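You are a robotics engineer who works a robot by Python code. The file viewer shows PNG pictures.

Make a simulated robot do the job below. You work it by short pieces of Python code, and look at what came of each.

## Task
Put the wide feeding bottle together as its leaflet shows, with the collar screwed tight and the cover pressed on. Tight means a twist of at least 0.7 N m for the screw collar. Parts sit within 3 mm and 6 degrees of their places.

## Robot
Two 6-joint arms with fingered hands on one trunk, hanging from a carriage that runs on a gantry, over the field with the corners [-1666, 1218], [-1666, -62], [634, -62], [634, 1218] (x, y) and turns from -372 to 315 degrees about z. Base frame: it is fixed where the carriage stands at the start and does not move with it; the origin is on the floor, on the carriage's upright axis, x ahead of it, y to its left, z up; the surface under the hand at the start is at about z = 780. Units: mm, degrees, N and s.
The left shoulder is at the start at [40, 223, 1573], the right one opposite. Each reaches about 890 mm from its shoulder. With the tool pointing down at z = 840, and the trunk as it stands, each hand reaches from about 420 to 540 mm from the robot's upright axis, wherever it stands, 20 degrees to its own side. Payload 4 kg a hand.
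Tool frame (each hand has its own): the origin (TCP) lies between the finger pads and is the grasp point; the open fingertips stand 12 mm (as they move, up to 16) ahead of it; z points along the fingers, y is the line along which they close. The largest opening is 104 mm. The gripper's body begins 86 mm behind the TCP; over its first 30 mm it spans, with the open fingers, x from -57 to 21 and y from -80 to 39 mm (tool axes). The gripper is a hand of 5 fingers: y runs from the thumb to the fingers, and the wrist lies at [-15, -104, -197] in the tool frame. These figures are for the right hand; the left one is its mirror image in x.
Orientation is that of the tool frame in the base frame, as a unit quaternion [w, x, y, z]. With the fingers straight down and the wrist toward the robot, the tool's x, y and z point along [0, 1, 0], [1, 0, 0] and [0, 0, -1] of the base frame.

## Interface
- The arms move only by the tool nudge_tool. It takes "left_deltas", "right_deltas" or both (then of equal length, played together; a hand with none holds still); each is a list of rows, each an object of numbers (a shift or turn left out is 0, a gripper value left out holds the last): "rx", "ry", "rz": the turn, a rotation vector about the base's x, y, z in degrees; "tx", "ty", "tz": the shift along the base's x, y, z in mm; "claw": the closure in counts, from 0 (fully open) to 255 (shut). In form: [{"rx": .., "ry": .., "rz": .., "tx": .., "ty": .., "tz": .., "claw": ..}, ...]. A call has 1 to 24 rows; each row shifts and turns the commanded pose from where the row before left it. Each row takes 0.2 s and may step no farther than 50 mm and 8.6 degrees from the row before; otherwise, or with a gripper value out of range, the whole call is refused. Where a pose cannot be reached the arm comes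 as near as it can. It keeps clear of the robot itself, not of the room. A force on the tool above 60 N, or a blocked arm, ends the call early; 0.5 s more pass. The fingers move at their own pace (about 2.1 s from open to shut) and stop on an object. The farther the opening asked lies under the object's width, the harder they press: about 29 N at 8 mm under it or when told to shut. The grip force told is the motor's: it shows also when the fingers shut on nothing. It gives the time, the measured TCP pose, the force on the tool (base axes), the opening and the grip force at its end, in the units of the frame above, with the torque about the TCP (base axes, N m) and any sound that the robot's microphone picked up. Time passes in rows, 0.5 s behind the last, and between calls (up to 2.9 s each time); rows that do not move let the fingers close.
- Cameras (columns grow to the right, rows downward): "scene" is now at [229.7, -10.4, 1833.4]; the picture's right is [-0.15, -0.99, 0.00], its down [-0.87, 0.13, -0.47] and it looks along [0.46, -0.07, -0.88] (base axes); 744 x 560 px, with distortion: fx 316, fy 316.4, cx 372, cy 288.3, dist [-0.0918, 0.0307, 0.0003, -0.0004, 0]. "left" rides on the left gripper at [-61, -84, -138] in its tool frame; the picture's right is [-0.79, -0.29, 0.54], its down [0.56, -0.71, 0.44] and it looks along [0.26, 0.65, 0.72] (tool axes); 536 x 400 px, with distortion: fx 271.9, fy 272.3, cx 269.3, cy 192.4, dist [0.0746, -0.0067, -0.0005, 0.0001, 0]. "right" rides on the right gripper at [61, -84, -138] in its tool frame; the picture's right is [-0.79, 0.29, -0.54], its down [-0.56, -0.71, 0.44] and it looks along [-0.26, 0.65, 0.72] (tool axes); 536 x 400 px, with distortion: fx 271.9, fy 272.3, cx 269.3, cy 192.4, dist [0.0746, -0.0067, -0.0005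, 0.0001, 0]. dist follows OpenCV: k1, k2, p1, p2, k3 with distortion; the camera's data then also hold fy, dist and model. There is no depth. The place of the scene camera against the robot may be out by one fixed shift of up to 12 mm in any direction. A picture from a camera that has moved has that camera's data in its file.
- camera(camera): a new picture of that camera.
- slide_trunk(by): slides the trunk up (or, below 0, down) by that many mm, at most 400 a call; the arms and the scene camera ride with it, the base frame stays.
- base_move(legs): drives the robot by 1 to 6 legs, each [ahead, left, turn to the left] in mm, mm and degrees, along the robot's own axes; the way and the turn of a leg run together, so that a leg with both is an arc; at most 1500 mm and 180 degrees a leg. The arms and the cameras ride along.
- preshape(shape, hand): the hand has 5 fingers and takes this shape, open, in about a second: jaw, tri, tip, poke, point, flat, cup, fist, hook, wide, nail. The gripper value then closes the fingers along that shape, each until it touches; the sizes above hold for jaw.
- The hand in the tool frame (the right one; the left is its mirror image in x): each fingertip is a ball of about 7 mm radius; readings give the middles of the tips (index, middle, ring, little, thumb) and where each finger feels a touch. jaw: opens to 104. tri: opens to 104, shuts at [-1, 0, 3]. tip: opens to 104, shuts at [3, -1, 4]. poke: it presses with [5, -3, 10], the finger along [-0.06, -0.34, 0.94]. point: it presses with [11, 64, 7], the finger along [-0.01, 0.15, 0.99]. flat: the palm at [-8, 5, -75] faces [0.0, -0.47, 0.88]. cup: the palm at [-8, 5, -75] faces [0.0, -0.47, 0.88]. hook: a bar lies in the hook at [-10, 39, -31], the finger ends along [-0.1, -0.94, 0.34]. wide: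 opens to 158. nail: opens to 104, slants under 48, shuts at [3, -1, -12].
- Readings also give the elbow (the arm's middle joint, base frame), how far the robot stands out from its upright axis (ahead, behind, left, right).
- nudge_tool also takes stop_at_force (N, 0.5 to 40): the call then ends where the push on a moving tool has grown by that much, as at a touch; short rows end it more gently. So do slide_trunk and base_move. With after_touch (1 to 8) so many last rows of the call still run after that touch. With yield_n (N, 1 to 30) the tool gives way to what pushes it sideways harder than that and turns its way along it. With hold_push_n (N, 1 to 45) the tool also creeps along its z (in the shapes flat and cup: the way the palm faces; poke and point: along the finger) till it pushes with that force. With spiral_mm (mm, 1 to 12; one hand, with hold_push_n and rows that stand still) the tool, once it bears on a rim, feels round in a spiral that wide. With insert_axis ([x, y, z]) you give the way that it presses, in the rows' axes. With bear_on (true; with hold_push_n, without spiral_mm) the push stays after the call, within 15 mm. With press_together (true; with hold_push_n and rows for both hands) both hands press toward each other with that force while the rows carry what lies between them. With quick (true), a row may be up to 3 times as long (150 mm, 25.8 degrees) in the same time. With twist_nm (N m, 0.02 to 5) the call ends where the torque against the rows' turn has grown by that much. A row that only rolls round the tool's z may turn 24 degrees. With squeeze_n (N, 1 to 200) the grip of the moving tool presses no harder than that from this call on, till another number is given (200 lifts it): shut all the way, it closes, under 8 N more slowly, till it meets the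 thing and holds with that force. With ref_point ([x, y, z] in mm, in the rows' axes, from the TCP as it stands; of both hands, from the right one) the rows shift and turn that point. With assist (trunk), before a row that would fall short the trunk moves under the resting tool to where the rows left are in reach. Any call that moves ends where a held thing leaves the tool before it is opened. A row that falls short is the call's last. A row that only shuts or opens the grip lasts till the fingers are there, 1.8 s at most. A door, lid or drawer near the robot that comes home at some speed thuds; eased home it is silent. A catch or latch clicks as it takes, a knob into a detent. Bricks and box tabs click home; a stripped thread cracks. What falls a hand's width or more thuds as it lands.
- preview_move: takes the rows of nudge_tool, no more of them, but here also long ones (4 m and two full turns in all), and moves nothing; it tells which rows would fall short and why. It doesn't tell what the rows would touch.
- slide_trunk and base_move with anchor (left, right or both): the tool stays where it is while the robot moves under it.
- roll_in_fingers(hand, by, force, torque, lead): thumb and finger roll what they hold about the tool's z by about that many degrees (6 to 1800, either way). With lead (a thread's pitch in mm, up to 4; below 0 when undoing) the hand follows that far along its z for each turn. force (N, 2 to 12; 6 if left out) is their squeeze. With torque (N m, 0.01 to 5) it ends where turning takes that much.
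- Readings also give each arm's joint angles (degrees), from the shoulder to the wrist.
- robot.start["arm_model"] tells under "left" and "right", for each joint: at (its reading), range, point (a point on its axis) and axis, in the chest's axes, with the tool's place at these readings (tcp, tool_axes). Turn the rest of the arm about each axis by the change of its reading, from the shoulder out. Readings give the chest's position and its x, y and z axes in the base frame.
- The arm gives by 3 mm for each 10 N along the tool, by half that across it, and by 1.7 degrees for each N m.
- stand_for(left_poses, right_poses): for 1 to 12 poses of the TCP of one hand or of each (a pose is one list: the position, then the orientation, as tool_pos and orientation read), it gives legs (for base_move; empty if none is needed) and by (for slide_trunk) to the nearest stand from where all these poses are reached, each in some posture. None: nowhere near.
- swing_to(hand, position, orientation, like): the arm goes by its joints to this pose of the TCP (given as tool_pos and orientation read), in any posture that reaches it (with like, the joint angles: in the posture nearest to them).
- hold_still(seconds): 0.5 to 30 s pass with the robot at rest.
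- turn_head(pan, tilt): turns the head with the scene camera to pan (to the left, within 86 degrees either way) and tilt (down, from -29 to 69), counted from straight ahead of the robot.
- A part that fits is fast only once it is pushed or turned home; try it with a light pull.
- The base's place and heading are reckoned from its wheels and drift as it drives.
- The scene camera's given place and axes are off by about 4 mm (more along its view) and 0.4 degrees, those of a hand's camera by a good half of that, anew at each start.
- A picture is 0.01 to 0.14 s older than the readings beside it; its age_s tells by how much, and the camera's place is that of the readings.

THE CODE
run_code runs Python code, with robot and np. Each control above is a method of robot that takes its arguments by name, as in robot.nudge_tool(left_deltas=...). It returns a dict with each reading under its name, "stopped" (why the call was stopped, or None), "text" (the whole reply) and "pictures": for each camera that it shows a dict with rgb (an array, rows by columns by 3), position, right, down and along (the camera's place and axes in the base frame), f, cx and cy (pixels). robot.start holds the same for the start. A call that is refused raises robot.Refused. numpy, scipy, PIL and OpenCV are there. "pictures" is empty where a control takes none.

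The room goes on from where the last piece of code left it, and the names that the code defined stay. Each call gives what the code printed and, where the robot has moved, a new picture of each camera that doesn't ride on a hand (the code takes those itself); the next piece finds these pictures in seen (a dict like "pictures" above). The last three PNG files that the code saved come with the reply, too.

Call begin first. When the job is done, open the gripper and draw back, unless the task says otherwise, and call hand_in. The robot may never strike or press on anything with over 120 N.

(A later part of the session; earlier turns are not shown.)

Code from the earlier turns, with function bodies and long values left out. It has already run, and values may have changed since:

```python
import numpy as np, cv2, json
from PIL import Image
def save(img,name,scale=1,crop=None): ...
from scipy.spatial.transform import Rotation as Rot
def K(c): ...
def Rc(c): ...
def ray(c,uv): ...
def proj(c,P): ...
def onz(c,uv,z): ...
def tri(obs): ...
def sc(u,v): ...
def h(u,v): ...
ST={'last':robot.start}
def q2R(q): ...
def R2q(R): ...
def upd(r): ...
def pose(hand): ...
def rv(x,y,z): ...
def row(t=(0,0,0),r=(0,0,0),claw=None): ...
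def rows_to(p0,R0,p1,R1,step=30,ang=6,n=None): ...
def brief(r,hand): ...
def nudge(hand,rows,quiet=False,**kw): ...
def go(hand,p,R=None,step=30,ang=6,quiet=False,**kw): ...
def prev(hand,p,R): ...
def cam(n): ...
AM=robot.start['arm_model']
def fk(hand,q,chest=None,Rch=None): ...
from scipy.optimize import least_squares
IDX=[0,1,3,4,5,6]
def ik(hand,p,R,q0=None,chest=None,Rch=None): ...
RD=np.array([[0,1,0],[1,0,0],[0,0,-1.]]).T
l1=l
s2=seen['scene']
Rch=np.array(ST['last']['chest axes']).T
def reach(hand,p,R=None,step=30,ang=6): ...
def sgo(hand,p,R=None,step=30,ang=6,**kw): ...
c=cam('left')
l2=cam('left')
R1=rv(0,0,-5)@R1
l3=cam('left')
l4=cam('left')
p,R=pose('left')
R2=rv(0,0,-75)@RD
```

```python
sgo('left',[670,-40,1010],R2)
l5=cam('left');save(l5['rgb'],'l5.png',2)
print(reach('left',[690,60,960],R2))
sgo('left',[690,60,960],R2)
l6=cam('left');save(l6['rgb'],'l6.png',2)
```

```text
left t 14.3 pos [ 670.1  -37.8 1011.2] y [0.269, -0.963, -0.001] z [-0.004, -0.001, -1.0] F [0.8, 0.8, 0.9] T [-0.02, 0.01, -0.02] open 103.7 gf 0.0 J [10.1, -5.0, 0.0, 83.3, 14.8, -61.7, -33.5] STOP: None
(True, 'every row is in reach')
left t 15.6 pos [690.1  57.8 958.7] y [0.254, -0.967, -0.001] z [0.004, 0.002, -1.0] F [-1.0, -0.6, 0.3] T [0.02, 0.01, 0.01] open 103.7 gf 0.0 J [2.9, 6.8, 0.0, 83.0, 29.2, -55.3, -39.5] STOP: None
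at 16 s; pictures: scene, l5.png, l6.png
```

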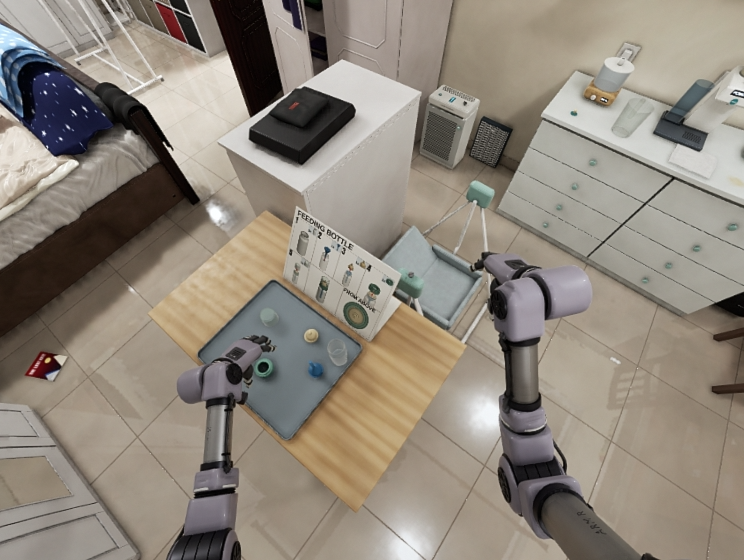

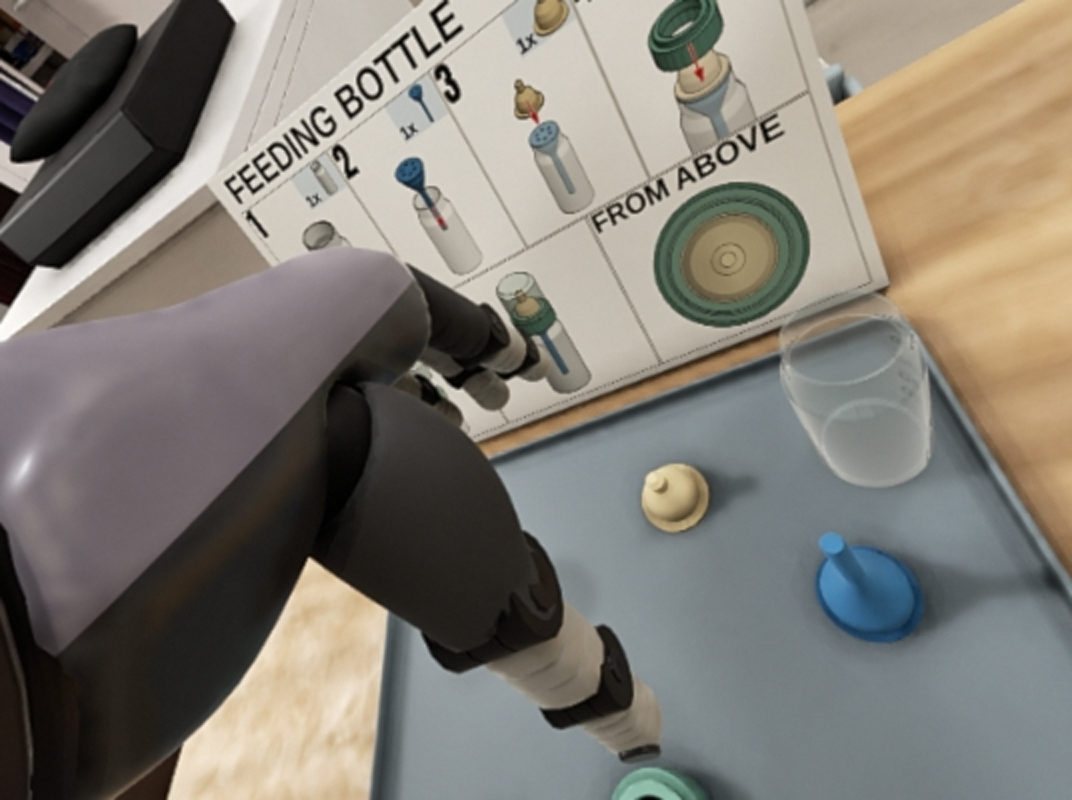

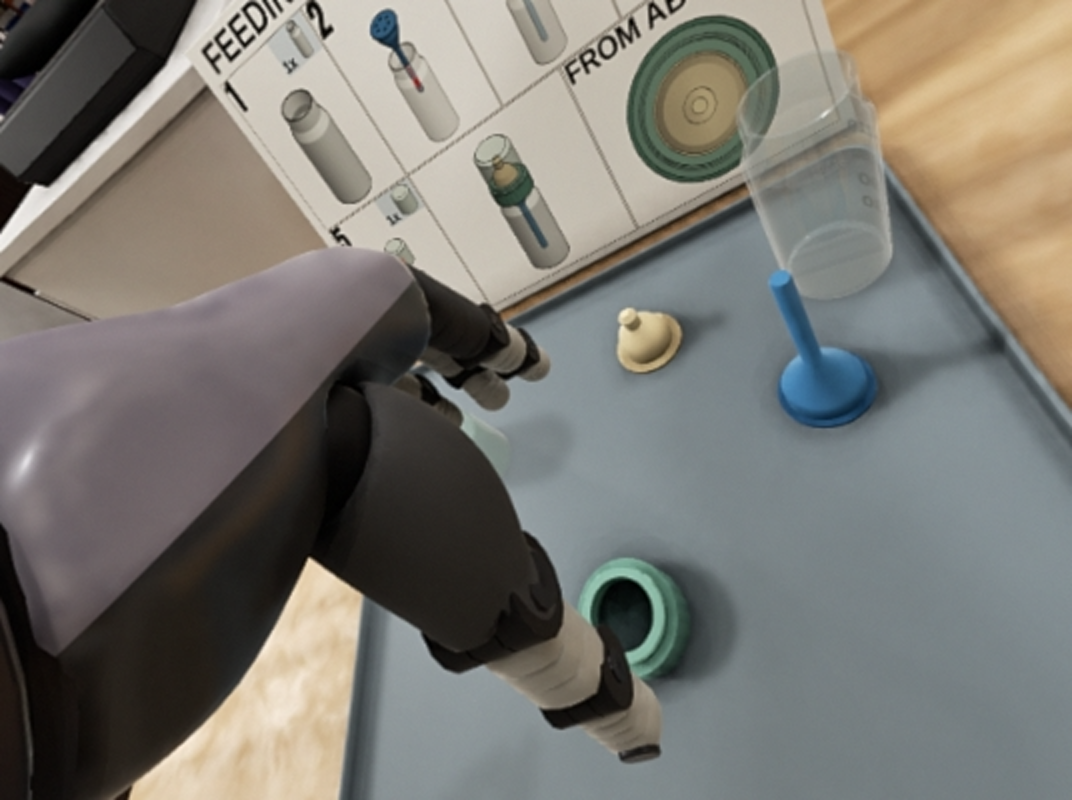

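```python
print('vent tip',tri([(l5,h(832,543)),(l6,h(780,278))]))
print('teat tip',tri([(l5,h(656,481)),(l6,h(628,316)),(l1,h(718,603)),(l2,h(895,537))]))
print('leaf corner',tri([(l5,h(888,287)),(s2,(371.5,341))]))
R3=Rot.from_rotvec(l6['right']*np.radians(15)).as_matrix()@R2
R3=rv(0,0,-8)@R3
print(reach('left',[700,30,900],R3))
sgo('left',[700,30,900],R3)
l7=cam('left');save(l7['rgb'],'l7.png',2)
save(l7['rgb'],'l7z.png',5,(300,80,536,300))
```

```text
vent tip (array([604.3, -40.5, 892. ]), [array([ 0.8, -0. ]), array([-0.8,  0.2])])
teat tip (array([ 695.5, -119.8,  818.9]), [array([ 0.4, -1.1]), array([-0.4,  0.5]), array([-0.4, -0.3]), array([0. , 0.9])])
leaf corner (array([ 531.6, -241.7,  769.1]), [array([-9.2, -2.8]), array([0.6, 3.3])])
(True, 'every row is in reach')
left t 17.0 pos [700.3  29.9 900.1] y [-0.011, -0.979, 0.203] z [-0.071, -0.202, -0.977] F [0.0, 0.4, 0.0] T [-0.02, 0.02, 0.0] open 103.7 gf 0.1 J [18.4, 11.9, 0.0, 48.3, 66.8, -52.3, -83.0] STOP: None
at 17 s; pictures: scene, l7.png, l7z.png
```

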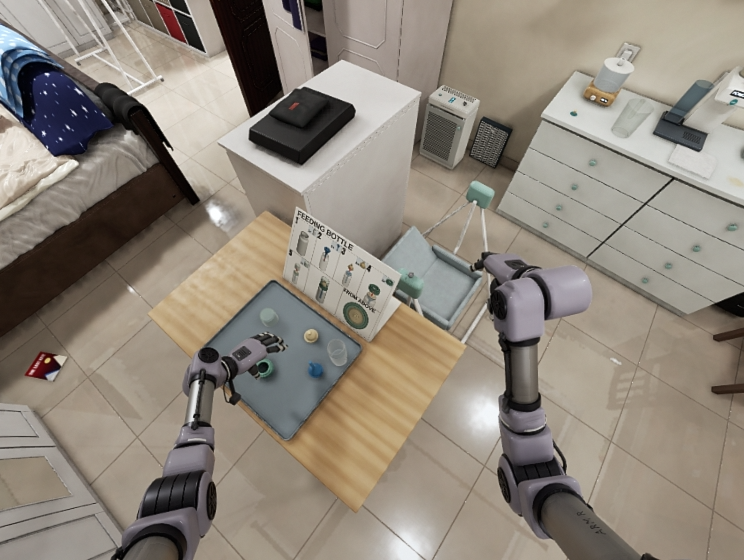

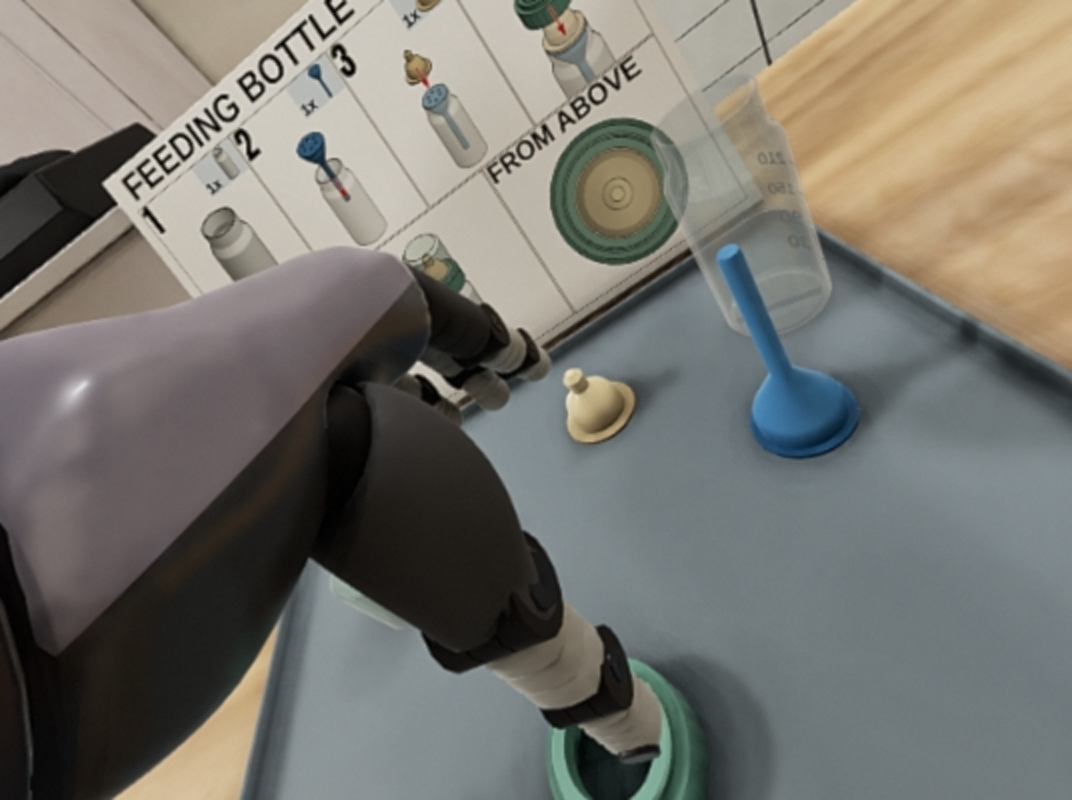

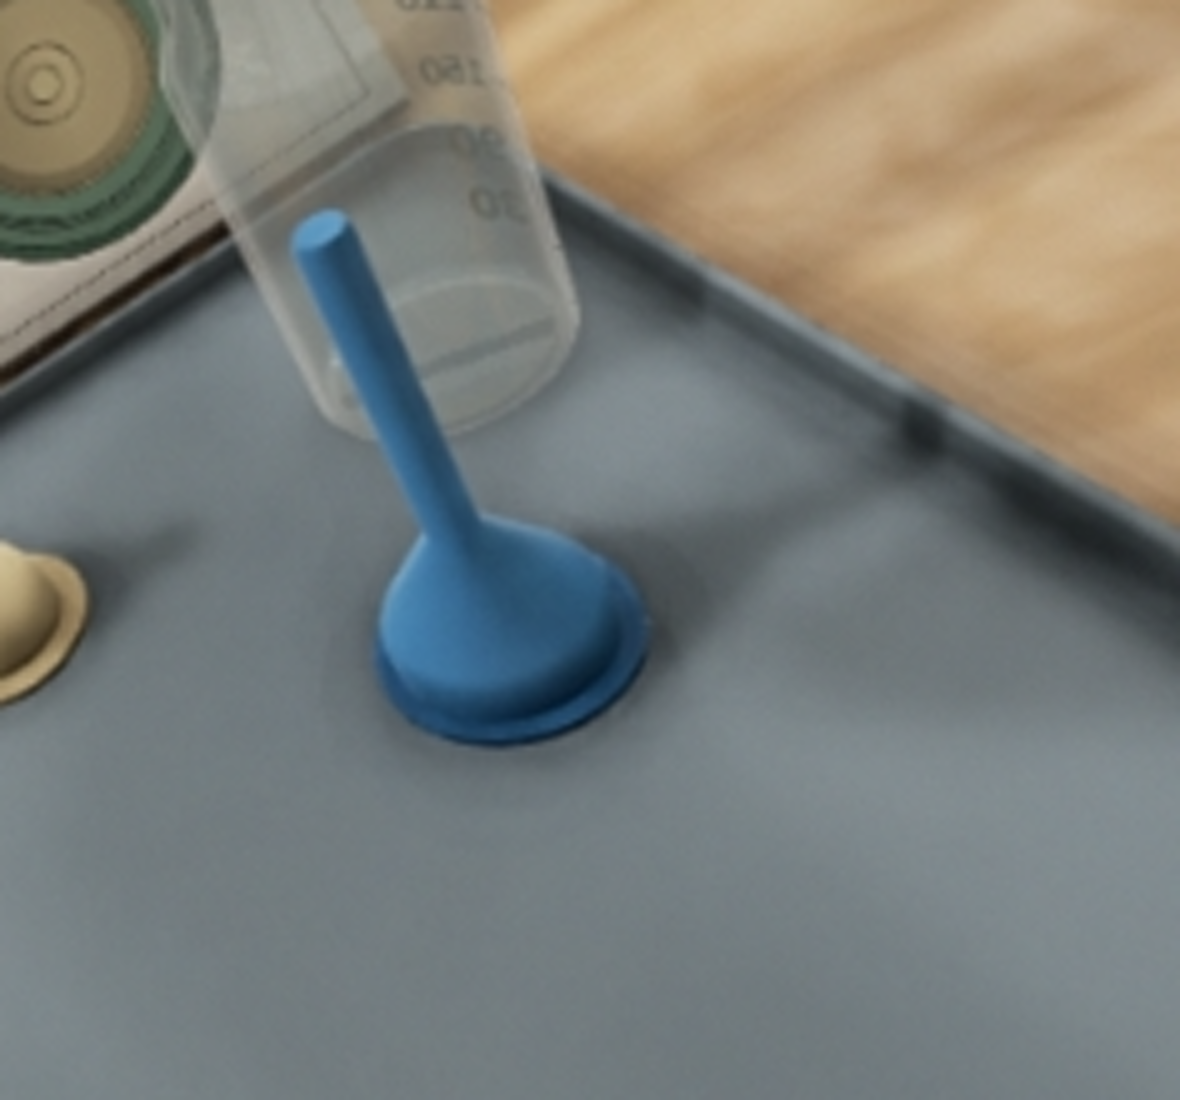

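```python
def z5(u,v,o=(300,80),s=5): return (o[0]+(u+.5)/s-.5,o[1]+(v+.5)/s-.5)
print('vent tip',tri([(l5,h(832,543)),(l6,h(780,278)),(l7,z5(320,232))]))
print('teat tip',tri([(l5,h(656,481)),(l6,h(628,316)),(l1,h(718,603)),(l2,h(895,537)),(l7,h(573,375))]))
def circ(C,r,ax=(0,0,1),n=90):
    ax=np.array(ax,float);ax/=np.linalg.norm(ax)
    a=np.cross(ax,[1,0,0]) if abs(ax[0])<.9 else np.cross(ax,[0,1,0]);a/=np.linalg.norm(a);b=np.cross(ax,a)
    t=np.linspace(0,2*np.pi,n,endpoint=False)
    return np.array(C,float)+r*(np.outer(np.cos(t),a)+np.outer(np.sin(t),b))
def fitcirc(obs,x0,fixz=None,fixr=None):
    def f(x):
        x=x.copy()
        if fixz is not None:x[2]=fixz
        if fixr is not None:x[3]=fixr
        res=[]
        for c,pts in obs:
            for uv in pts:
                P=onz(c,uv,x[2]); d=np.linalg.norm(P[:2]-x[:2])-x[3]
                u=(P[:2]-x[:2])/np.linalg.norm(P[:2]-x[:2])
                Q=np.r_[x[:2]+u*x[3],x[2]]; T=np.array([-u[1],u[0],0])
                a,b=proj(c,[Q,Q+T]); t=(b-a)/np.linalg.norm(b-a); e=np.array(uv)-a
                res.append(e[0]*t[1]-e[1]*t[0])
        return np.array(res)
    o=least_squares(f,np.array(x0,float))
    x=o.x
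    if fixz is not None:x[2]=fixz
    if fixr is not None:x[3]=fixr
    return x,round(float(np.sqrt(np.mean(o.fun**2))),2)
def view(c,P,half=60,s=5,circles=(),pts=(),grid=False):
    u,v=proj(c,P)[0]; x0=int(round(u-half));y0=int(round(v-half))
    M=np.array([[s,0,(-x0+.5)*s-.5],[0,s,(-y0+.5)*s-.5]],float)
    im=cv2.warpAffine(c['rgb'],M,(2*half*s,2*half*s),flags=cv2.INTER_CUBIC)
    for k in circles:
        for a in proj(c,circ(*k,n=40)):
            q=M@np.r_[a,1]; cv2.circle(im,(int(round(q[0])),int(round(q[1]))),1,(255,0,0),-1)
    for P_ in pts:
        q=M@np.r_[proj(c,P_)[0],1]; cv2.drawMarker(im,(int(round(q[0])),int(round(q[1]))),(255,0,255),cv2.MARKER_CROSS,10,1)
    cv2.putText(im,f'{x0},{y0} x{s}',(3,14),cv2.FONT_HERSHEY_SIMPLEX,.5,(255,255,0),1)
    return im,(x0,y0)
def mosaic(ims,name,cols=2):
    ims=[i[0] if isinstance(i,tuple) else i for i in ims]
    while len(ims)%cols: ims.append(np.zeros_like(ims[0]))
    Image.fromarray(np.vstack([np.hstack(ims[i:i+cols]) for i in range(0,len(ims),cols)])).save(name)
ventfl=[(l7,[z5(*p) for p in [(376,650),(395,700),(440,733),(500,746),(570,731),(625,690),(651,630),(635,585)]]),
 (l6,[h(*p) for p in [(778,395),(790,415),(825,428),(860,415),(878,385),(868,362)]]),
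 (l5,[h(*p) for p in [(816,590),(835,625),(880,642),(912,630),(924,600),(905,565)]])]
print('vent flange',fitcirc(ventfl,[604,-40,783,26]))
teatfl=[(l2,[h(*p) for p in [(850,550),(865,522),(897,513),(935,525),(960,565),(945,595),(915,603),(870,585)]]),
 (l1,[h(*p) for p in [(694,610),(705,580),(735,568),(770,585),(788,622),(775,655),(745,664),(710,645)]]),
 (l7,[h(*p) for p in [(567,425),(590,443),(620,430),(635,400),(622,382)]]),
 (l5,[h(*p) for p in [(641,505),(655,527),(675,532),(700,518),(710,492),(695,468)]])]
print('teat flange',fitcirc(teatfl,[695,-120,783,24]))
mosaic([view(c,[585,-128,850],80,4) for c in (l5,l6,l7)]+[view(s2,[585,-128,850],32,10)],'m.png')
```

```text
vent tip (array([604.7, -41.6, 889.6]), [array([ 0.2, -0.5]), array([-1.,  1.]), array([ 0.7, -0.8])])
teat tip (array([ 695.5, -119.7,  819.3]), [array([ 0.3, -1.2]), array([-0.5,  0.4]), array([-0.5, -0.2]), array([-0. ,  0.9]), array([0.3, 0. ])])
vent flange (array([604.7, -41.3, 781.1,  24.6]), 0.69)
teat flange (array([ 695.5, -119.2,  783.2,   24.6]), 0.8)
at 17 s; pictures: m.png
```

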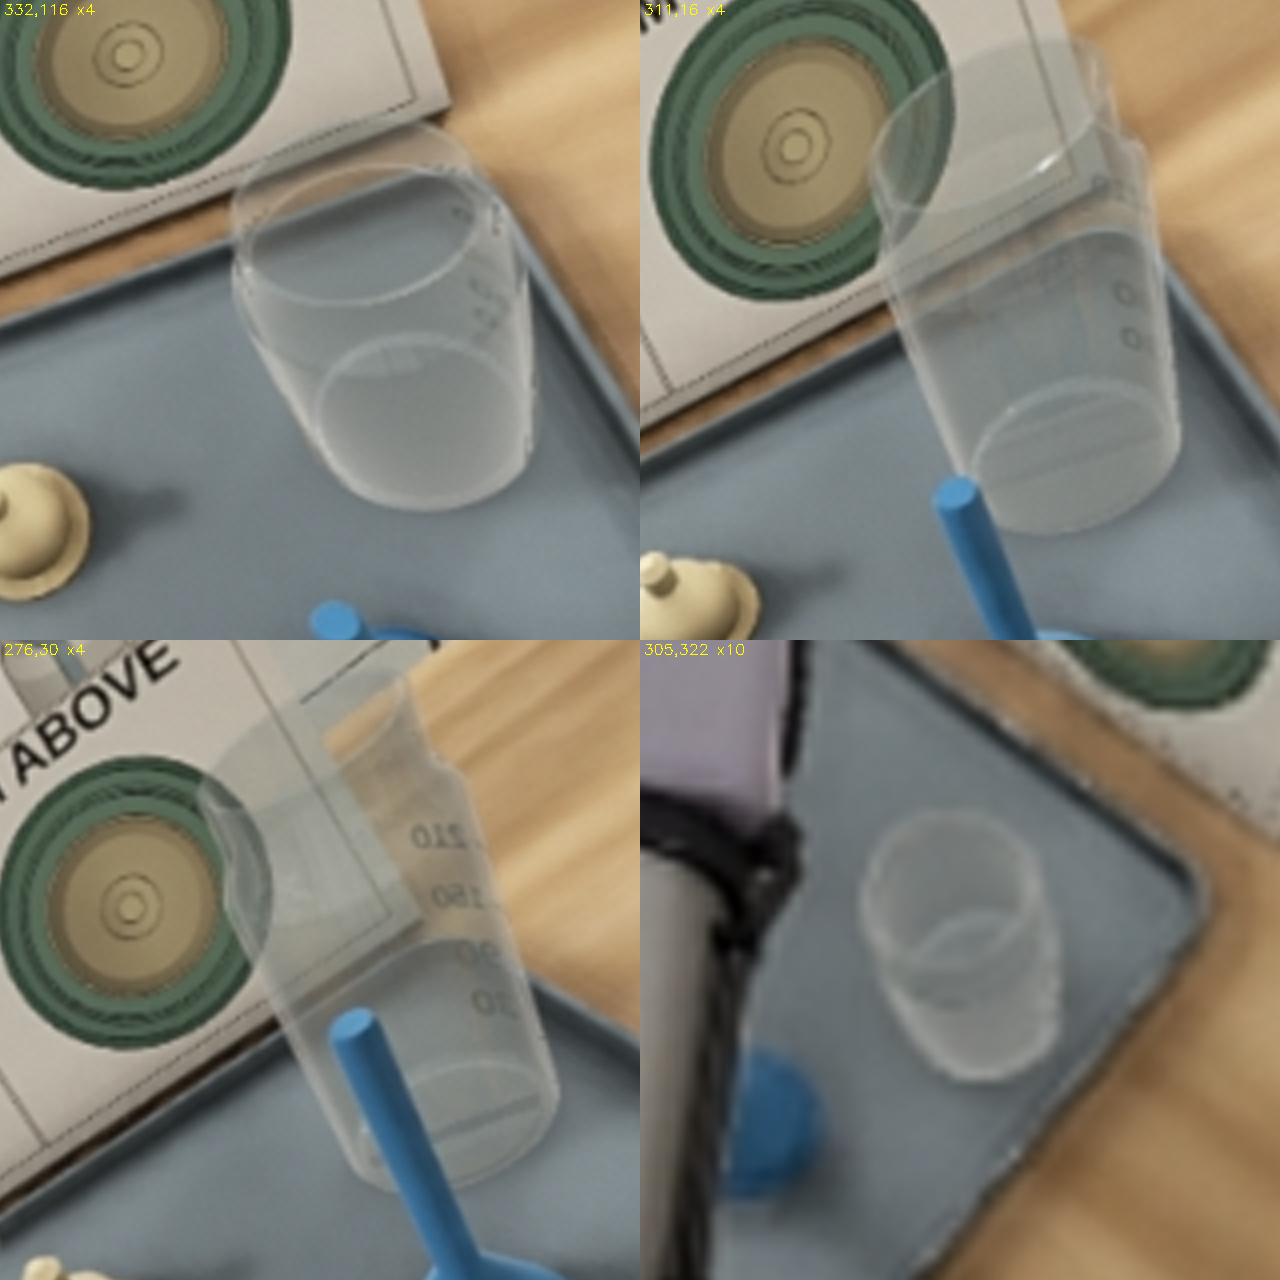

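```python
def mz(o,s,off=(0,0)):
    return lambda u,v:(o[0]+(u-off[0]+.5)/s-.5,o[1]+(v-off[1]+.5)/s-.5)
a=mz((332,116),4);b=mz((311,16),4,(640,0));c_=mz((276,30),4,(0,640))
rim=[(l5,[a(*p) for p in [(231,215),(245,175),(380,118),(440,128),(484,190),(460,252),(400,290),(330,305),(260,280)]]),
(l6,[b(*p) for p in [(872,165),(895,115),(960,62),(1060,35),(1102,62),(1085,135),(1000,195),(920,215)]]),
(l7,[c_(*p) for p in [(198,795),(230,812),(300,790),(370,740),(405,690)]])]
x,e=fitcirc(rim,[585,-128,900,26]);print('rim',x,e)
base=[(l5,[a(*p) for p in [(335,475),(380,503),(430,512),(490,497),(530,460)]]),
(l6,[b(*p) for p in [(1010,528),(1060,535),(1130,510),(1175,465)]]),
(l7,[c_(*p) for p in [(360,1175),(390,1193),(480,1185),(540,1140),(560,1095)]])]
xb,e=fitcirc(base,[585,-128,782,30]);print('base',xb,e)
xb,e=fitcirc(base,[585,-128,782,30],fixz=782);print('base',xb,e)
cs=[(x[:3],x[3]),(xb[:3],xb[3]),((x[0],x[1],x[2]-25),xb[3])]
mosaic([view(c,[585,-128,860],80,4,cs) for c in (l5,l6,l7)]+[view(s2,[585,-128,850],32,10,cs)],'m.png')
V=np.array([604.7,-41.4,780])
cs=[(V+[0,0,1],24.6),(V+[0,0,3],21),(V+[0,0,11],21),(V+[0,0,35],4.5),(V+[0,0,109.6],4.5)]
T=np.array([695.5,-119.4,780])
ct=[(T+[0,0,3],24.6),(T+[0,0,3],19),(T+[0,0,39],4.5),(T+[0,0,29],4.5)]
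mosaic([view(l7,V+[0,0,55],64,5,cs),view(l6,V+[0,0,55],64,5,cs),view(l7,T+[0,0,15],32,10,ct),view(l6,T+[0,0,15],32,10,ct)],'m2.png')
```

```text
rim [ 571.1 -123.6  907.4   24.4] 0.91
base [ 571.  -123.3  780.7   29.4] 0.66
base [ 571.1 -122.7  782.    29.4] 0.69
at 17 s; pictures: m.png, m2.png
```

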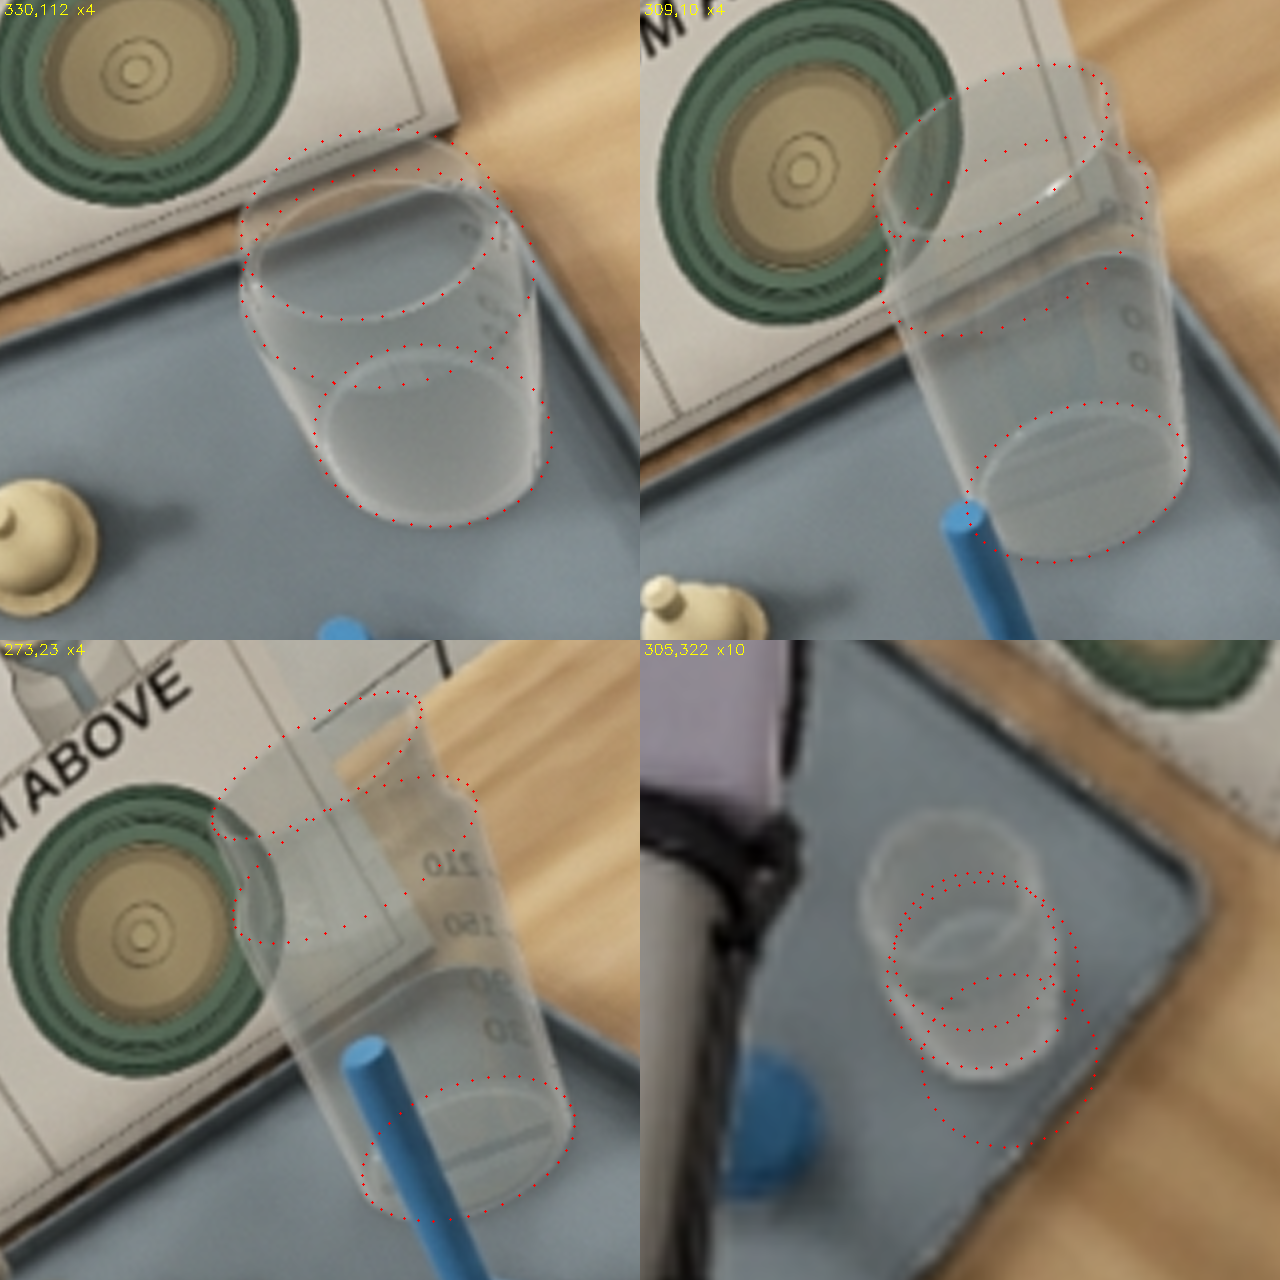

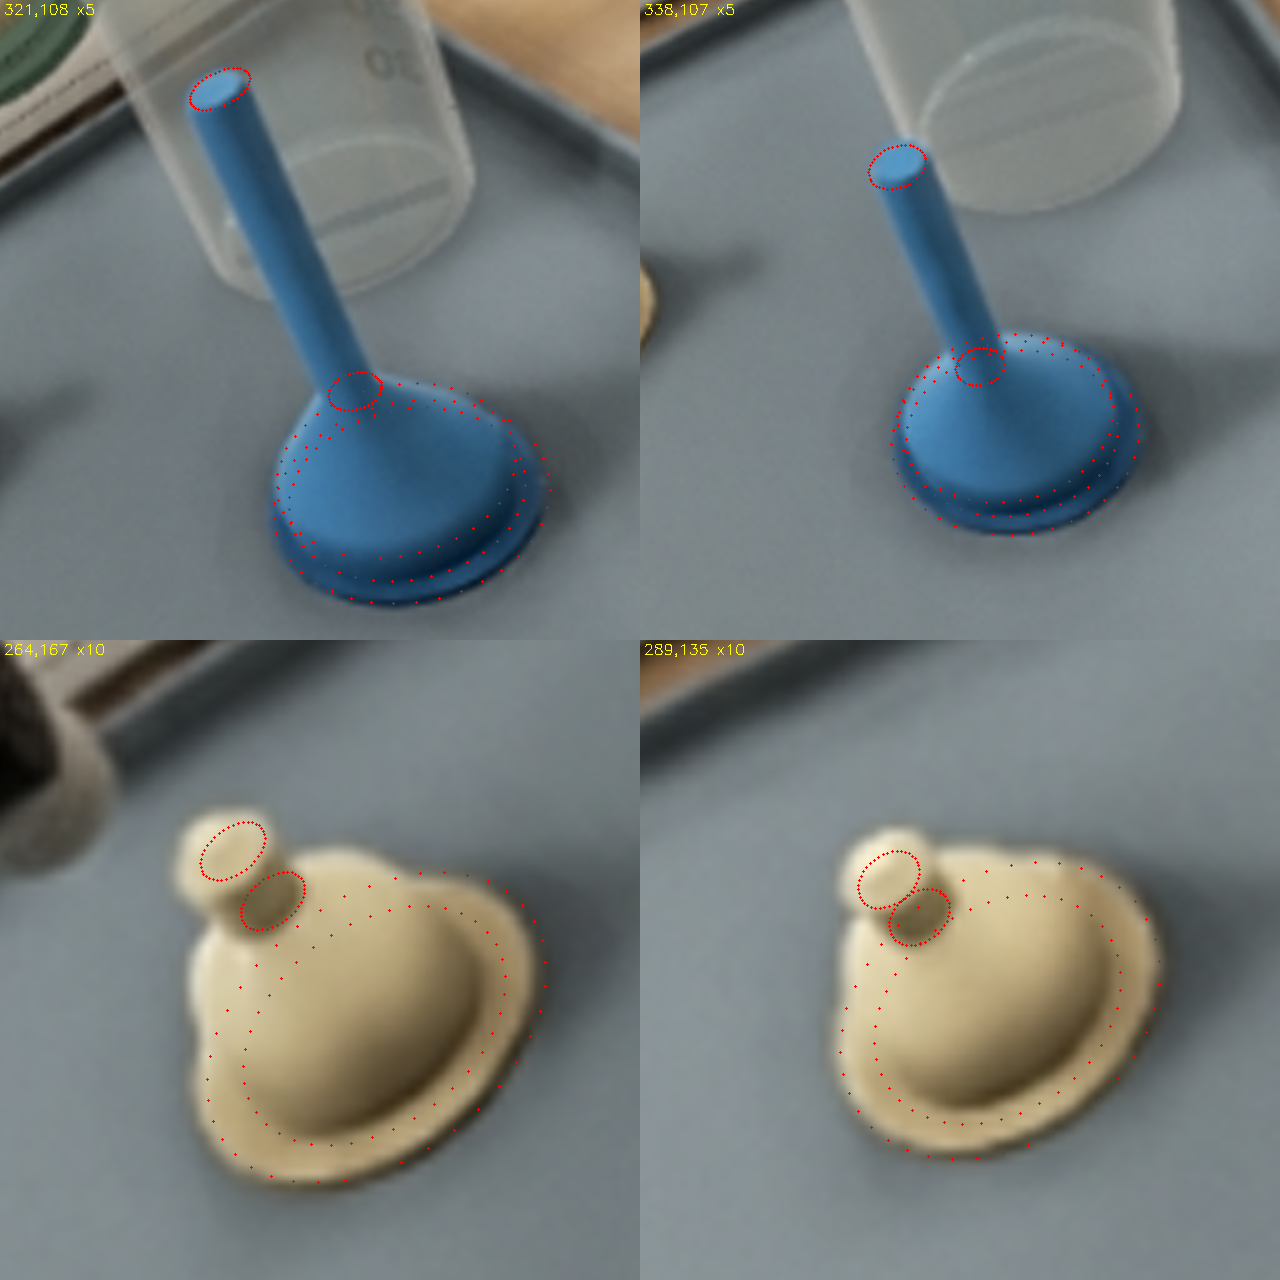

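```python
sgo('left',[720,90,1000],rv(0,0,-45)@RD)
import re
def prev_poses(hand,poses):
    p0,R0=pose(hand);rows=[]
    for p,R in poses:
        rows+=rows_to(p0,R0,p,R,n=1);p0,R0=np.array(p,float),R
    return robot.preview_move(**{hand+'_deltas':rows})['text'].split('\n')[0]
for j1 in (0,10,20,30,40,50,60,70):
  for el in (50,):
    js=[5,0]+list(range(-2,-24,-1))
    ps=[fk('left',[j1,j2,0,el,-10,-45,5])[:2] for j2 in js]
    t=prev_poses('left',ps)
    m=re.search(r'\(row (\d+): ([^;]*)',t)
    print(j1,el,(js[int(m.group(1))-1],m.group(2)) if m else t)
for sh in ('tri','tip','nail','jaw'):
    r=upd(robot.preshape(shape=sh,hand='right'));print(sh,r['right_fingertips'],r['right_opening'])
```

```text
left t 19.1 pos [ 720.    91.3 1000.1] y [0.706, -0.708, 0.007] z [0.003, -0.007, -1.0] F [-0.5, 0.4, -0.1] T [0.02, 0.0, 0.02] open 103.7 gf 0.1 J [-2.3, 6.1, 0.0, 91.8, 6.4, -52.2, -0.4] STOP: None
0 50 (-12, "the arm would meet the robot's body")
10 50 (-12, "the arm would meet the robot's body")
20 50 (-13, "the arm would meet the robot's body")
30 50 (-17, "the arm would meet the robot's body")
40 50 (-20, "the arm would meet the robot's body")
50 50 (-23, "the arm would meet the robot's body")
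60 50 every row is in reach
70 50 every row is in reach
tri [[11.3, 58.4, 3.2], [-9.4, 59.0, 4.1], [-26.6, -8.0, -51.4], [-42.1, -11.0, -55.5], [0.3, -58.4, 2.0]] 103.9
tip [[11.1, 57.2, 2.8], [-9.5, -2.8, -42.4], [-26.2, -6.9, -55.8], [-42.0, -9.4, -62.6], [0.3, -58.4, 2.0]] 99.2
nail [[11.1, 57.2, 2.8], [-9.9, -4.1, -46.8], [-26.2, -6.9, -55.8], [-42.0, -9.4, -62.6], [-0.2, -59.5, 2.6]] 99.2
jaw [[11.3, 58.0, 3.0], [-10.1, 54.3, 3.7], [-29.4, 49.4, 2.0], [-51.7, 43.4, -13.5], [0.2, -58.8, 1.6]] 101.6
at 23 s; pictures: scene
```

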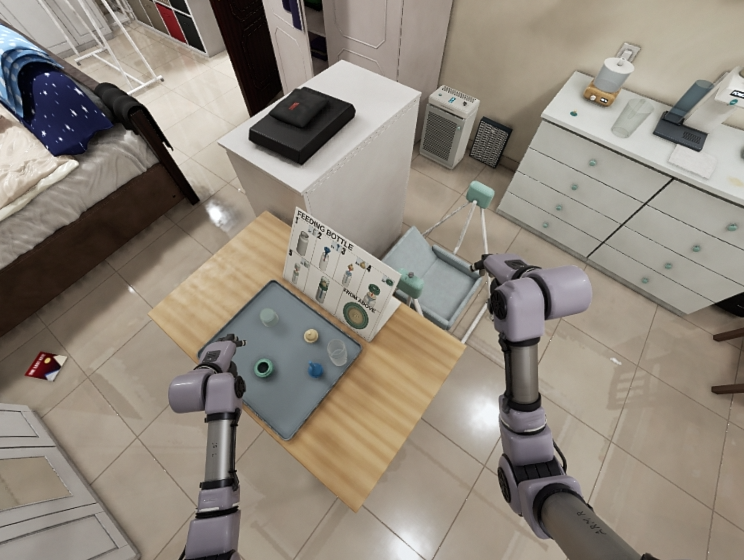

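```python
B=np.array([571.1,-123.4]); 
def fkall(hand,q,chest,Rch):
    m=AM[hand]; R=np.eye(3);t=np.zeros(3);pts=[];axs=[]
    for i in range(7):
        p=np.array(m['point'][i]); pts.append(R@p+t)
        a=np.array(m['axis'][i]); axs.append(R@a)
        if np.linalg.norm(a)<.5: continue
        Ri=cv2.Rodrigues(a/np.linalg.norm(a)*np.radians(q[i]-m['at'][i]))[0]
        t=R@(p-Ri@p)+t; R=R@Ri
    P=R@np.array(m['tcp'])+t; Rt=R@np.array(m['tool_axes']).T
    return Rch@P+chest,Rch@Rt,np.array(pts)@Rch.T+chest,np.array(axs)@Rch.T
def fk(hand,q,chest=None,Rch=None):
    if chest is None: chest=np.array(ST['last']['chest position'])
    if Rch is None: Rch=np.array(ST['last']['chest axes']).T
    return fkall(hand,q,chest,Rch)[:3]
def ikf(hand,p,R,q0,chest,Rch,it=40):
    q=np.array(q0,float).copy();rg=np.array(AM[hand]['range'])
    for k in range(it):
        P,Rt,pts,axs=fkall(hand,q,chest,Rch)
        e=np.r_[p-P,200*Rot.from_matrix(R@Rt.T).as_rotvec()]
        if np.linalg.norm(e)<.2: break
        J=np.array([np.r_[np.cross(axs[i],P-pts[i]),200*axs[i]] for i in IDX]).T
        dq=np.degrees(np.linalg.solve(J.T@J+100*np.eye(6),J.T@e))
        dq*=min(1,25/np.abs(dq).max())
        q[IDX]+=dq;q=np.clip(q,rg[:,0],rg[:,1])
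    return q,np.linalg.norm(e)
def spheres(hand,q,chest,Rch):
    P,Rt,pts,axs=fkall(hand,q,chest,Rch)
    a=axs[4]*np.sign(axs[4]@(pts[5]-pts[4])); fe=pts[4]+a*(a@(pts[5]-pts[4])); w=pts[5]
    ha=(pts[6]-pts[5]);ha/=np.linalg.norm(ha)
    S=[(pts[3],65)]+[(pts[4]+(fe-pts[4])*k,42) for k in (0,.33,.66)]+[(fe,55),(w,52),(w-40*ha,48),(w+50*ha,42)]
    sx=1 if hand=='right' else -1
    S+=[(P+Rt@np.array([sx*61,-84,-138]),25)]
    return S
def margin(hand,q):
    rg=np.array(AM[hand]['range'])
    m=min(np.min((q-rg[:,0])[[0,3,4,5,6]]),np.min((rg[:,1]-q)[IDX]))
    lim=np.interp(q[0],[10,20,30,40,50,55],[-11.5,-12.5,-16,-19,-22,-23])
    return min(m,2*(q[1]-lim),q[3]-12,abs(q[5])-10)
def side(hand,head,tilt,flip=False):
    z=np.array([np.cos(np.radians(head))*np.cos(np.radians(tilt)),np.sin(np.radians(head))*np.cos(np.radians(tilt)),-np.sin(np.radians(tilt))])
    up=np.array([0,0,1.])-z[2]*z;up/=np.linalg.norm(up)
    x=up*(1 if hand=='right' else -1)*(-1 if flip else 1)
    return np.array([x,np.cross(z,x),z]).T
def top(yaw): return rv(0,0,yaw)@RD
def sols(hand,p,R,chest,Rch):
    out=[]
    for j5,j6,j7 in [(0,-45,0),(90,-45,0),(-90,-45,0),(90,45,0),(-90,45,0),(0,45,0),(0,45,120),(0,45,-120),(0,-45,120),(0,-45,-120)]:
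        q,e=ikf(hand,p,R,[25,0,0,60,j5,j6,j7],chest,Rch)
        if e<1 and not any(np.abs(q-o).max()<3 for o in out): out.append(q)
    return out
def low(hand,q,chest,Rch): return min(c[2]-r for c,r in spheres(hand,q,chest,Rch))
import itertools,time
t0=time.time();res=[]
for hd,D,s_,zc in itertools.product((0,-15,-30),(520,580,640),(0,50,100),(1330,1400,1470)):
    Rc_=rv(0,0,hd); ch=np.r_[B,0]-Rc_@np.array([D,s_,0]); ch[2]=zc
    if ch[1]<-60: continue
    q=[30,0,0,60,0,-45,0];ms=[]
    for yaw in (0,-20,-40,-60,-80,-100,-120,-140):
        q,e=ikf('left',np.r_[B,905],top(hd+yaw),q,ch,Rc_); ms.append(round(margin('left',q)) if e<1 else -99)
    best=None
    for zh in (15,30,45):
        for q in sols('right',np.r_[B,850],side('right',zh,12),ch,Rc_):
            sc_=min(margin('right',q),(low('right',q,ch,Rc_)-785)/2)
            if best is None or sc_>best[0]: best=(round(sc_),zh,q.round(),round(low('right',q,ch,Rc_)))
    if best and best[0]>3 and sum(np.array(ms)>4)>=5: print(hd,D,s_,zc,ch,ms,best)
print(time.time()-t0)
print('drift check: teat tip in start right pic',proj(r_start:=robot.start['pictures'].get('right',None) or {'a':0},[695.5,-119.7,819.3]) if False else '')
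```

```text
79.55542230606079
drift check: teat tip in start right pic
at 23 s; pictures: none, as the robot has not moved
```

```python
for hd,D,s_,zc in [(-15,580,50,1400),(-15,640,50,1330),(-15,640,0,1400),(-15,580,100,1400)]:
    Rc_=rv(0,0,hd); ch=np.r_[B,0]-Rc_@np.array([D,s_,0]); ch[2]=zc
    print('---',hd,D,s_,zc,ch)
    q=[30,0,0,60,0,-45,0]
    for yaw in (0,-40,-80,-120):
        q,e=ikf('left',np.r_[B,905],top(hd+yaw),q,ch,Rc_); print(' L',yaw,q.round(),round(e,1),round(margin('left',q)))
    for zh in (15,45,60):
        for q in sols('right',np.r_[B,850],side('right',zh,12),ch,Rc_):
            print(' R',zh,q.round(),round(margin('right',q)),round(low('right',q,ch,Rc_)))
```

```text
--- -15 580 50 1400 [  -2.1  -21.6 1400. ]
 L 0 [ 18. -23.   0.  71. -33. -54.  11.] 55.6 -21
 L -40 [ 23. -19.   0.  74.   4. -67. -38.] 0.0 -12
 L -80 [ 36. -13.   0.  58.  25. -83. -74.] 0.0 10
 L -120 [  64.  -12.    0.    6.   29.  -83. -115.] 21.5 -6
 R 45 [ 16. -11.   0.  44. 132. -23. -66.] 3 824
 R 45 [ 20. -20.   0.  24. -21.  32.  80.] -14 824
 R 60 [ 24.  -8.   0.  37. 110. -34. -46.] 12 825
--- -15 640 50 1330 [ -60.    -6.1 1330. ]
 L 0 [ 30. -23.   0.  66. -30. -62.  12.] 38.5 -14
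 L -40 [ 35. -18.   0.  67.   5. -72. -34.] 0.0 -1
 L -80 [ 50. -12.   0.  44.  28. -84. -72.] 0.0 21
 L -120 [  73.  -11.    0.    2.   30.  -86. -112.] 45.1 -10
 R 15 [  24.  -20.    0.   24. -151.  -39. -137.] -12 782
 R 45 [ 18. -17.   0.  59.  79. -14. -15.] -9 825
 R 45 [ 22. -20.   0.  36. -32.  20.  92.] -14 811
 R 60 [ 26. -11.   0.  50.  84. -30. -18.] 7 824
 R 60 [ 31. -13.   0.  20. -54.  34. 114.] 5 790
--- -15 640 0 1400 [ -47.1   42.2 1400. ]
 L 0 [ 33. -23.   0.  46. -38. -48.  25.] 55.6 -12
 L -40 [ 37. -21.   0.  49.   3. -55. -33.] 0.1 -5
 L -80 [ 55. -15.   0.  24.  27. -66. -76.] 29.8 12
 L -120 [  55.  -14.    0.   27.   24.  -90. -104.] 79.1 15
--- -15 580 100 1400 [ -15.   -69.9 1400. ]
 L 0 [ 17. -22.   0.  76. -25. -57.   6.] 0.2 -20
 L -40 [ 22. -13.   0.  78.  10. -71. -39.] 0.0 0
 L -80 [ 35.  -7.   0.  61.  30. -87. -76.] 0.2 20
 L -120 [  56.   -8.    0.   23.   29.  -93. -115.] 15.6 11
at 23 s; pictures: none, as the robot has not moved
```

```python
def sols2(hand,p,R,chest,Rch,seeds):
    out=[]
    for s0 in seeds:
        q,e=ikf(hand,p,R,s0,chest,Rch,25)
        if e<1 and not any(np.abs(q-o).max()<3 for o in out): out.append(q)
    return out
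t0=time.time()
for hd,D,s_,zc in itertools.product((-45,-60,-75),(520,560,600),(90,130),(1330,1400)):
    Rc_=rv(0,0,hd); ch=np.r_[B,0]-Rc_@np.array([D,s_,0]); ch[2]=zc
    q=[30,0,0,60,0,-45,0];ms=[]
    for yaw in (0,-20,-40,-60,-80,-100,-120,-140):
        q,e=ikf('left',np.r_[B,905],top(hd+yaw),q,ch,Rc_,15); ms.append(round(margin('left',q)) if e<1 else -99)
    o=[]
    for zh in (30,45):
        for q in sols2('right',np.r_[B,850],side('right',zh,12),ch,Rc_,[[25,0,0,50,90,-45,-30]]):
            o.append((zh,round(margin('right',q)),q.round().tolist(),round(low('right',q,ch,Rc_))))
    print(hd,D,s_,zc,ms,o)
print(time.time()-t0)
```

```text
-45 520 90 1330 [-99, -99, -17, -6, 4, 3, -99, -99] [(30, -20, [1.0, -21.0, 0.0, 80.0, 63.0, -33.0, -8.0], 824), (45, -8, [9.0, -16.0, 0.0, 73.0, 68.0, -47.0, -9.0], 824)]
-45 520 90 1400 [-99, -99, -12, -2, 6, 12, 8, 6] [(30, -6, [9.0, -14.0, 0.0, 57.0, 95.0, -31.0, -36.0], 824), (45, 4, [19.0, -11.0, 0.0, 44.0, 92.0, -45.0, -34.0], 824)]
-45 520 130 1330 [-99, -17, -3, 8, 10, 2, -99, -99] [(45, -16, [10.0, -20.0, 0.0, 69.0, 66.0, -45.0, -11.0], 824)]
-45 520 130 1400 [-22, -11, 0, 10, 17, 12, 6, 4] [(30, -11, [12.0, -17.0, 0.0, 50.0, 100.0, -29.0, -44.0], 824), (45, 1, [24.0, -13.0, 0.0, 35.0, 96.0, -42.0, -41.0], 824)]
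-45 560 90 1330 [-99, -99, -10, 3, 12, 8, 3, 4] [(30, -16, [9.0, -19.0, 0.0, 71.0, 67.0, -31.0, -9.0], 824), (45, -3, [17.0, -14.0, 0.0, 62.0, 73.0, -45.0, -12.0], 824)]
-45 560 90 1400 [-99, -17, -6, 5, 14, 20, 17, -99] [(30, 1, [20.0, -12.0, 0.0, 41.0, 108.0, -31.0, -47.0], 824)]
-45 560 130 1330 [-22, -11, 2, 14, 14, 7, 1, 0] [(30, -23, [11.0, -23.0, 0.0, 67.0, 67.0, -28.0, -13.0], 824), (45, -10, [19.0, -17.0, 0.0, 57.0, 72.0, -42.0, -15.0], 824)]
-45 560 130 1400 [-16, -6, 4, 15, 23, 18, 16, -99] []
-45 600 90 1330 [-99, -13, -1, 11, 20, 16, -99, -99] [(30, -9, [17.0, -17.0, 0.0, 61.0, 74.0, -29.0, -13.0], 824), (45, 8, [28.0, -12.0, 0.0, 46.0, 82.0, -43.0, -20.0], 825)]
-45 600 90 1400 [-19, -10, 2, 13, 22, 5, -99, -99] []
-45 600 130 1330 [-14, -3, 10, 21, 19, 14, -99, -99] [(30, -15, [20.0, -20.0, 0.0, 55.0, 76.0, -25.0, -18.0], 824), (45, 4, [32.0, -15.0, 0.0, 37.0, 85.0, -40.0, -26.0], 825)]
-45 600 130 1400 [-10, -1, 11, 22, 30, 8, -99, -99] []
-60 520 90 1330 [-99, -99, -17, -6, 4, 3, -99, -99] [(30, -8, [9.0, -16.0, 0.0, 73.0, 68.0, -47.0, -9.0], 824), (45, 3, [20.0, -11.0, 0.0, 59.0, 74.0, -60.0, -14.0], 825)]
-60 520 90 1400 [-99, -99, -12, -2, 6, 12, 8, 6] [(30, 4, [19.0, -11.0, 0.0, 44.0, 92.0, -45.0, -34.0], 824)]
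-60 520 130 1330 [-99, -17, -3, 8, 10, 2, -99, -99] [(30, -16, [10.0, -20.0, 0.0, 69.0, 66.0, -45.0, -11.0], 824), (45, -4, [22.0, -15.0, 0.0, 54.0, 72.0, -57.0, -16.0], 824)]
-60 520 130 1400 [-22, -11, 0, 10, 17, 12, 6, 4] [(30, 1, [24.0, -13.0, 0.0, 35.0, 96.0, -42.0, -41.0], 824)]
-60 560 90 1330 [-99, -99, -10, 3, 12, 8, 3, 4] [(30, -3, [17.0, -14.0, 0.0, 62.0, 73.0, -45.0, -12.0], 824), (45, 14, [32.0, -10.0, 0.0, 39.0, 81.0, -58.0, -23.0], 824)]
-60 560 90 1400 [-99, -17, -6, 5, 14, 20, 17, -99] []
-60 560 130 1330 [-22, -11, 2, 14, 14, 7, 1, 0] [(30, -10, [19.0, -17.0, 0.0, 57.0, 72.0, -42.0, -15.0], 824), (45, 12, [38.0, -12.0, 0.0, 28.0, 84.0, -54.0, -29.0], 825)]
-60 560 130 1400 [-16, -6, 4, 15, 23, 18, 16, -99] []
-60 600 90 1330 [-99, -13, -1, 11, 20, 16, -99, -99] [(30, 8, [28.0, -12.0, 0.0, 46.0, 82.0, -43.0, -20.0], 825)]
-60 600 90 1400 [-19, -10, 2, 13, 22, 5, -99, -99] []
-60 600 130 1330 [-14, -3, 10, 21, 19, 14, -99, -99] [(30, 4, [32.0, -15.0, 0.0, 37.0, 85.0, -40.0, -26.0], 825)]
-60 600 130 1400 [-10, -1, 11, 22, 30, 8, -99, -99] []
-75 520 90 1330 [-99, -99, -17, -6, 4, 3, -99, -99] [(30, 3, [20.0, -11.0, 0.0, 59.0, 74.0, -60.0, -14.0], 825)]
-75 520 90 1400 [-99, -99, -12, -2, 6, 12, 8, 6] []
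-75 520 130 1330 [-99, -17, -3, 8, 10, 2, -99, -99] [(30, -4, [22.0, -15.0, 0.0, 54.0, 72.0, -57.0, -16.0], 824)]
-75 520 130 1400 [-22, -11, 0, 10, 17, 12, 6, 4] []
-75 560 90 1330 [-99, -99, -10, 3, 12, 8, 3, 4] [(30, 14, [32.0, -10.0, 0.0, 39.0, 81.0, -58.0, -23.0], 824)]
-75 560 90 1400 [-99, -17, -6, 5, 14, 20, 17, -99] []
-75 560 130 1330 [-22, -11, 2, 14, 14, 7, 1, 0] [(30, 12, [38.0, -12.0, 0.0, 28.0, 84.0, -54.0, -29.0], 825)]
-75 560 130 1400 [-16, -6, 4, 15, 23, 18, 16, -99] []
-75 600 90 1330 [-99, -13, -1, 11, 20, 16, -99, -99] []
-75 600 90 1400 [-19, -10, 2, 13, 22, 5, -99, -99] []
-75 600 130 1330 [-14, -3, 10, 21, 19, 14, -99, -99] []
-75 600 130 1400 [-10, -1, 11, 22, 30, 8, -99, -99] []
4.542672395706177
at 23 s; pictures: none, as the robot has not moved
```

```python
hd,D,s_,zc=-55,565,115,1345
Rc_=rv(0,0,hd); ch=np.r_[B,0]-Rc_@np.array([D,s_,0]); ch[2]=zc;print(ch)
for zh in (-85,-100,-115,-130):
    for q in sols('left',V+[0,0,50],side('left',zh,18),ch,Rc_): print('pick',zh,q.round(),round(margin('left',q)),round(low('left',q,ch,Rc_)))
for zh in (-40,-55,-70,-85):
    for q in sols('left',np.r_[B,922],side('left',zh,-18,True),ch,Rc_): print('place',zh,q.round(),round(margin('left',q)),round(low('left',q,ch,Rc_)))
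for n,p in dict(teat=(695.5,-119.5,810),collar=(745,58,795),cover=(845,-78,810)).items():
    for yaw in (20,0,-20,-40,-60,-80):
        q,e=ikf('left',np.array(p),top(hd+yaw),[30,0,0,60,0,-45,0],ch,Rc_);print(n,yaw,q.round(),round(e),round(margin('left',q)))
```

```text
[ 152.8  273.5 1345. ]
pick -85 [-11.   1.   0.  93. 128.  10. -46.] 0 822
pick -85 [  -9.    3.    0.   74. -142.  -13. -134.] 3 789
pick -100 [-9. -2.  0. 91. 47. -8. 29.] -2 823
pick -100 [ -8.  -3.   0.  74. -34.  11. 107.] 1 793
pick -115 [ -6.   9.   0.  89.  79. -23.   5.] 13 822
pick -115 [ -4.   6.   0.  65. -56.  27. 133.] 17 773
pick -130 [  1.  15.   0.  80.  94. -39.  -7.] 29 822
pick -130 [  4.  11.   0.  54. -64.  44. 138.] 34 770
place -40 [  0. -13.   0.  64. -39.  43. -78.] -3 796
place -40 [ -2.  -2.   0.  82. 134. -33. 124.] 20 796
place -55 [  3.  -5.   0.  59. -50.  54. -61.] 13 782
place -55 [  1.   4.   0.  80. 124. -45. 141.] 30 796
place -70 [ 10.   1.   0.  50. -57.  68. -52.] 25 775
place -70 [  8.   8.   0.  73. 121. -60. 149.] 23 796
place -85 [ 17.  11.   0.  59. 118. -78. 152.] 20 796
place -85 [ 20.   5.   0.  33. -63.  86. -50.] 21 773
teat 20 [ 27.  -9.   0.  55. -27. -50.  33.] 0 12
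teat 0 [ 26.  -6.   0.  60.  -7. -50.   4.] 0 18
teat -20 [ 29.  -2.   0.  61.  13. -55. -24.] 0 28
teat -40 [ 34.   2.   0.  54.  28. -61. -49.] 0 38
teat -60 [ 45.   4.   0.  36.  39. -67. -74.] 0 24
teat -80 [ 51.   4.   0.  27.  40. -76. -93.] 26 15
collar 20 [  6.   8.   0.  84.  -6. -55.  24.] 0 39
collar 0 [  6.  13.   0.  86.  14. -54.  -1.] 0 44
collar -20 [  8.  18.   0.  84.  33. -58. -26.] 0 48
collar -40 [ 13.  22.   0.  78.  49. -66. -50.] 0 49
collar -60 [ 21.  22.   0.  68.  56. -77. -72.] 0 38
collar -80 [ 31.  21.   0.  53.  55. -88. -95.] 0 27
cover 20 [ 44.   5.   0.  27. -11. -36.  24.] 0 15
cover 0 [ 47.   9.   0.  26.  14. -37. -13.] 0 14
cover -20 [ 45.  12.   0.  33.  32. -47. -41.] 11 21
cover -40 [ 42.  14.   0.  41.  41. -59. -60.] 33 29
cover -60 [ 64.  14.   0.   2.  45. -62. -94.] 69 -10
cover -80 [  62.   14.    0.    7.   41.  -77. -108.] 103 -5
at 23 s; pictures: none, as the robot has not moved
```

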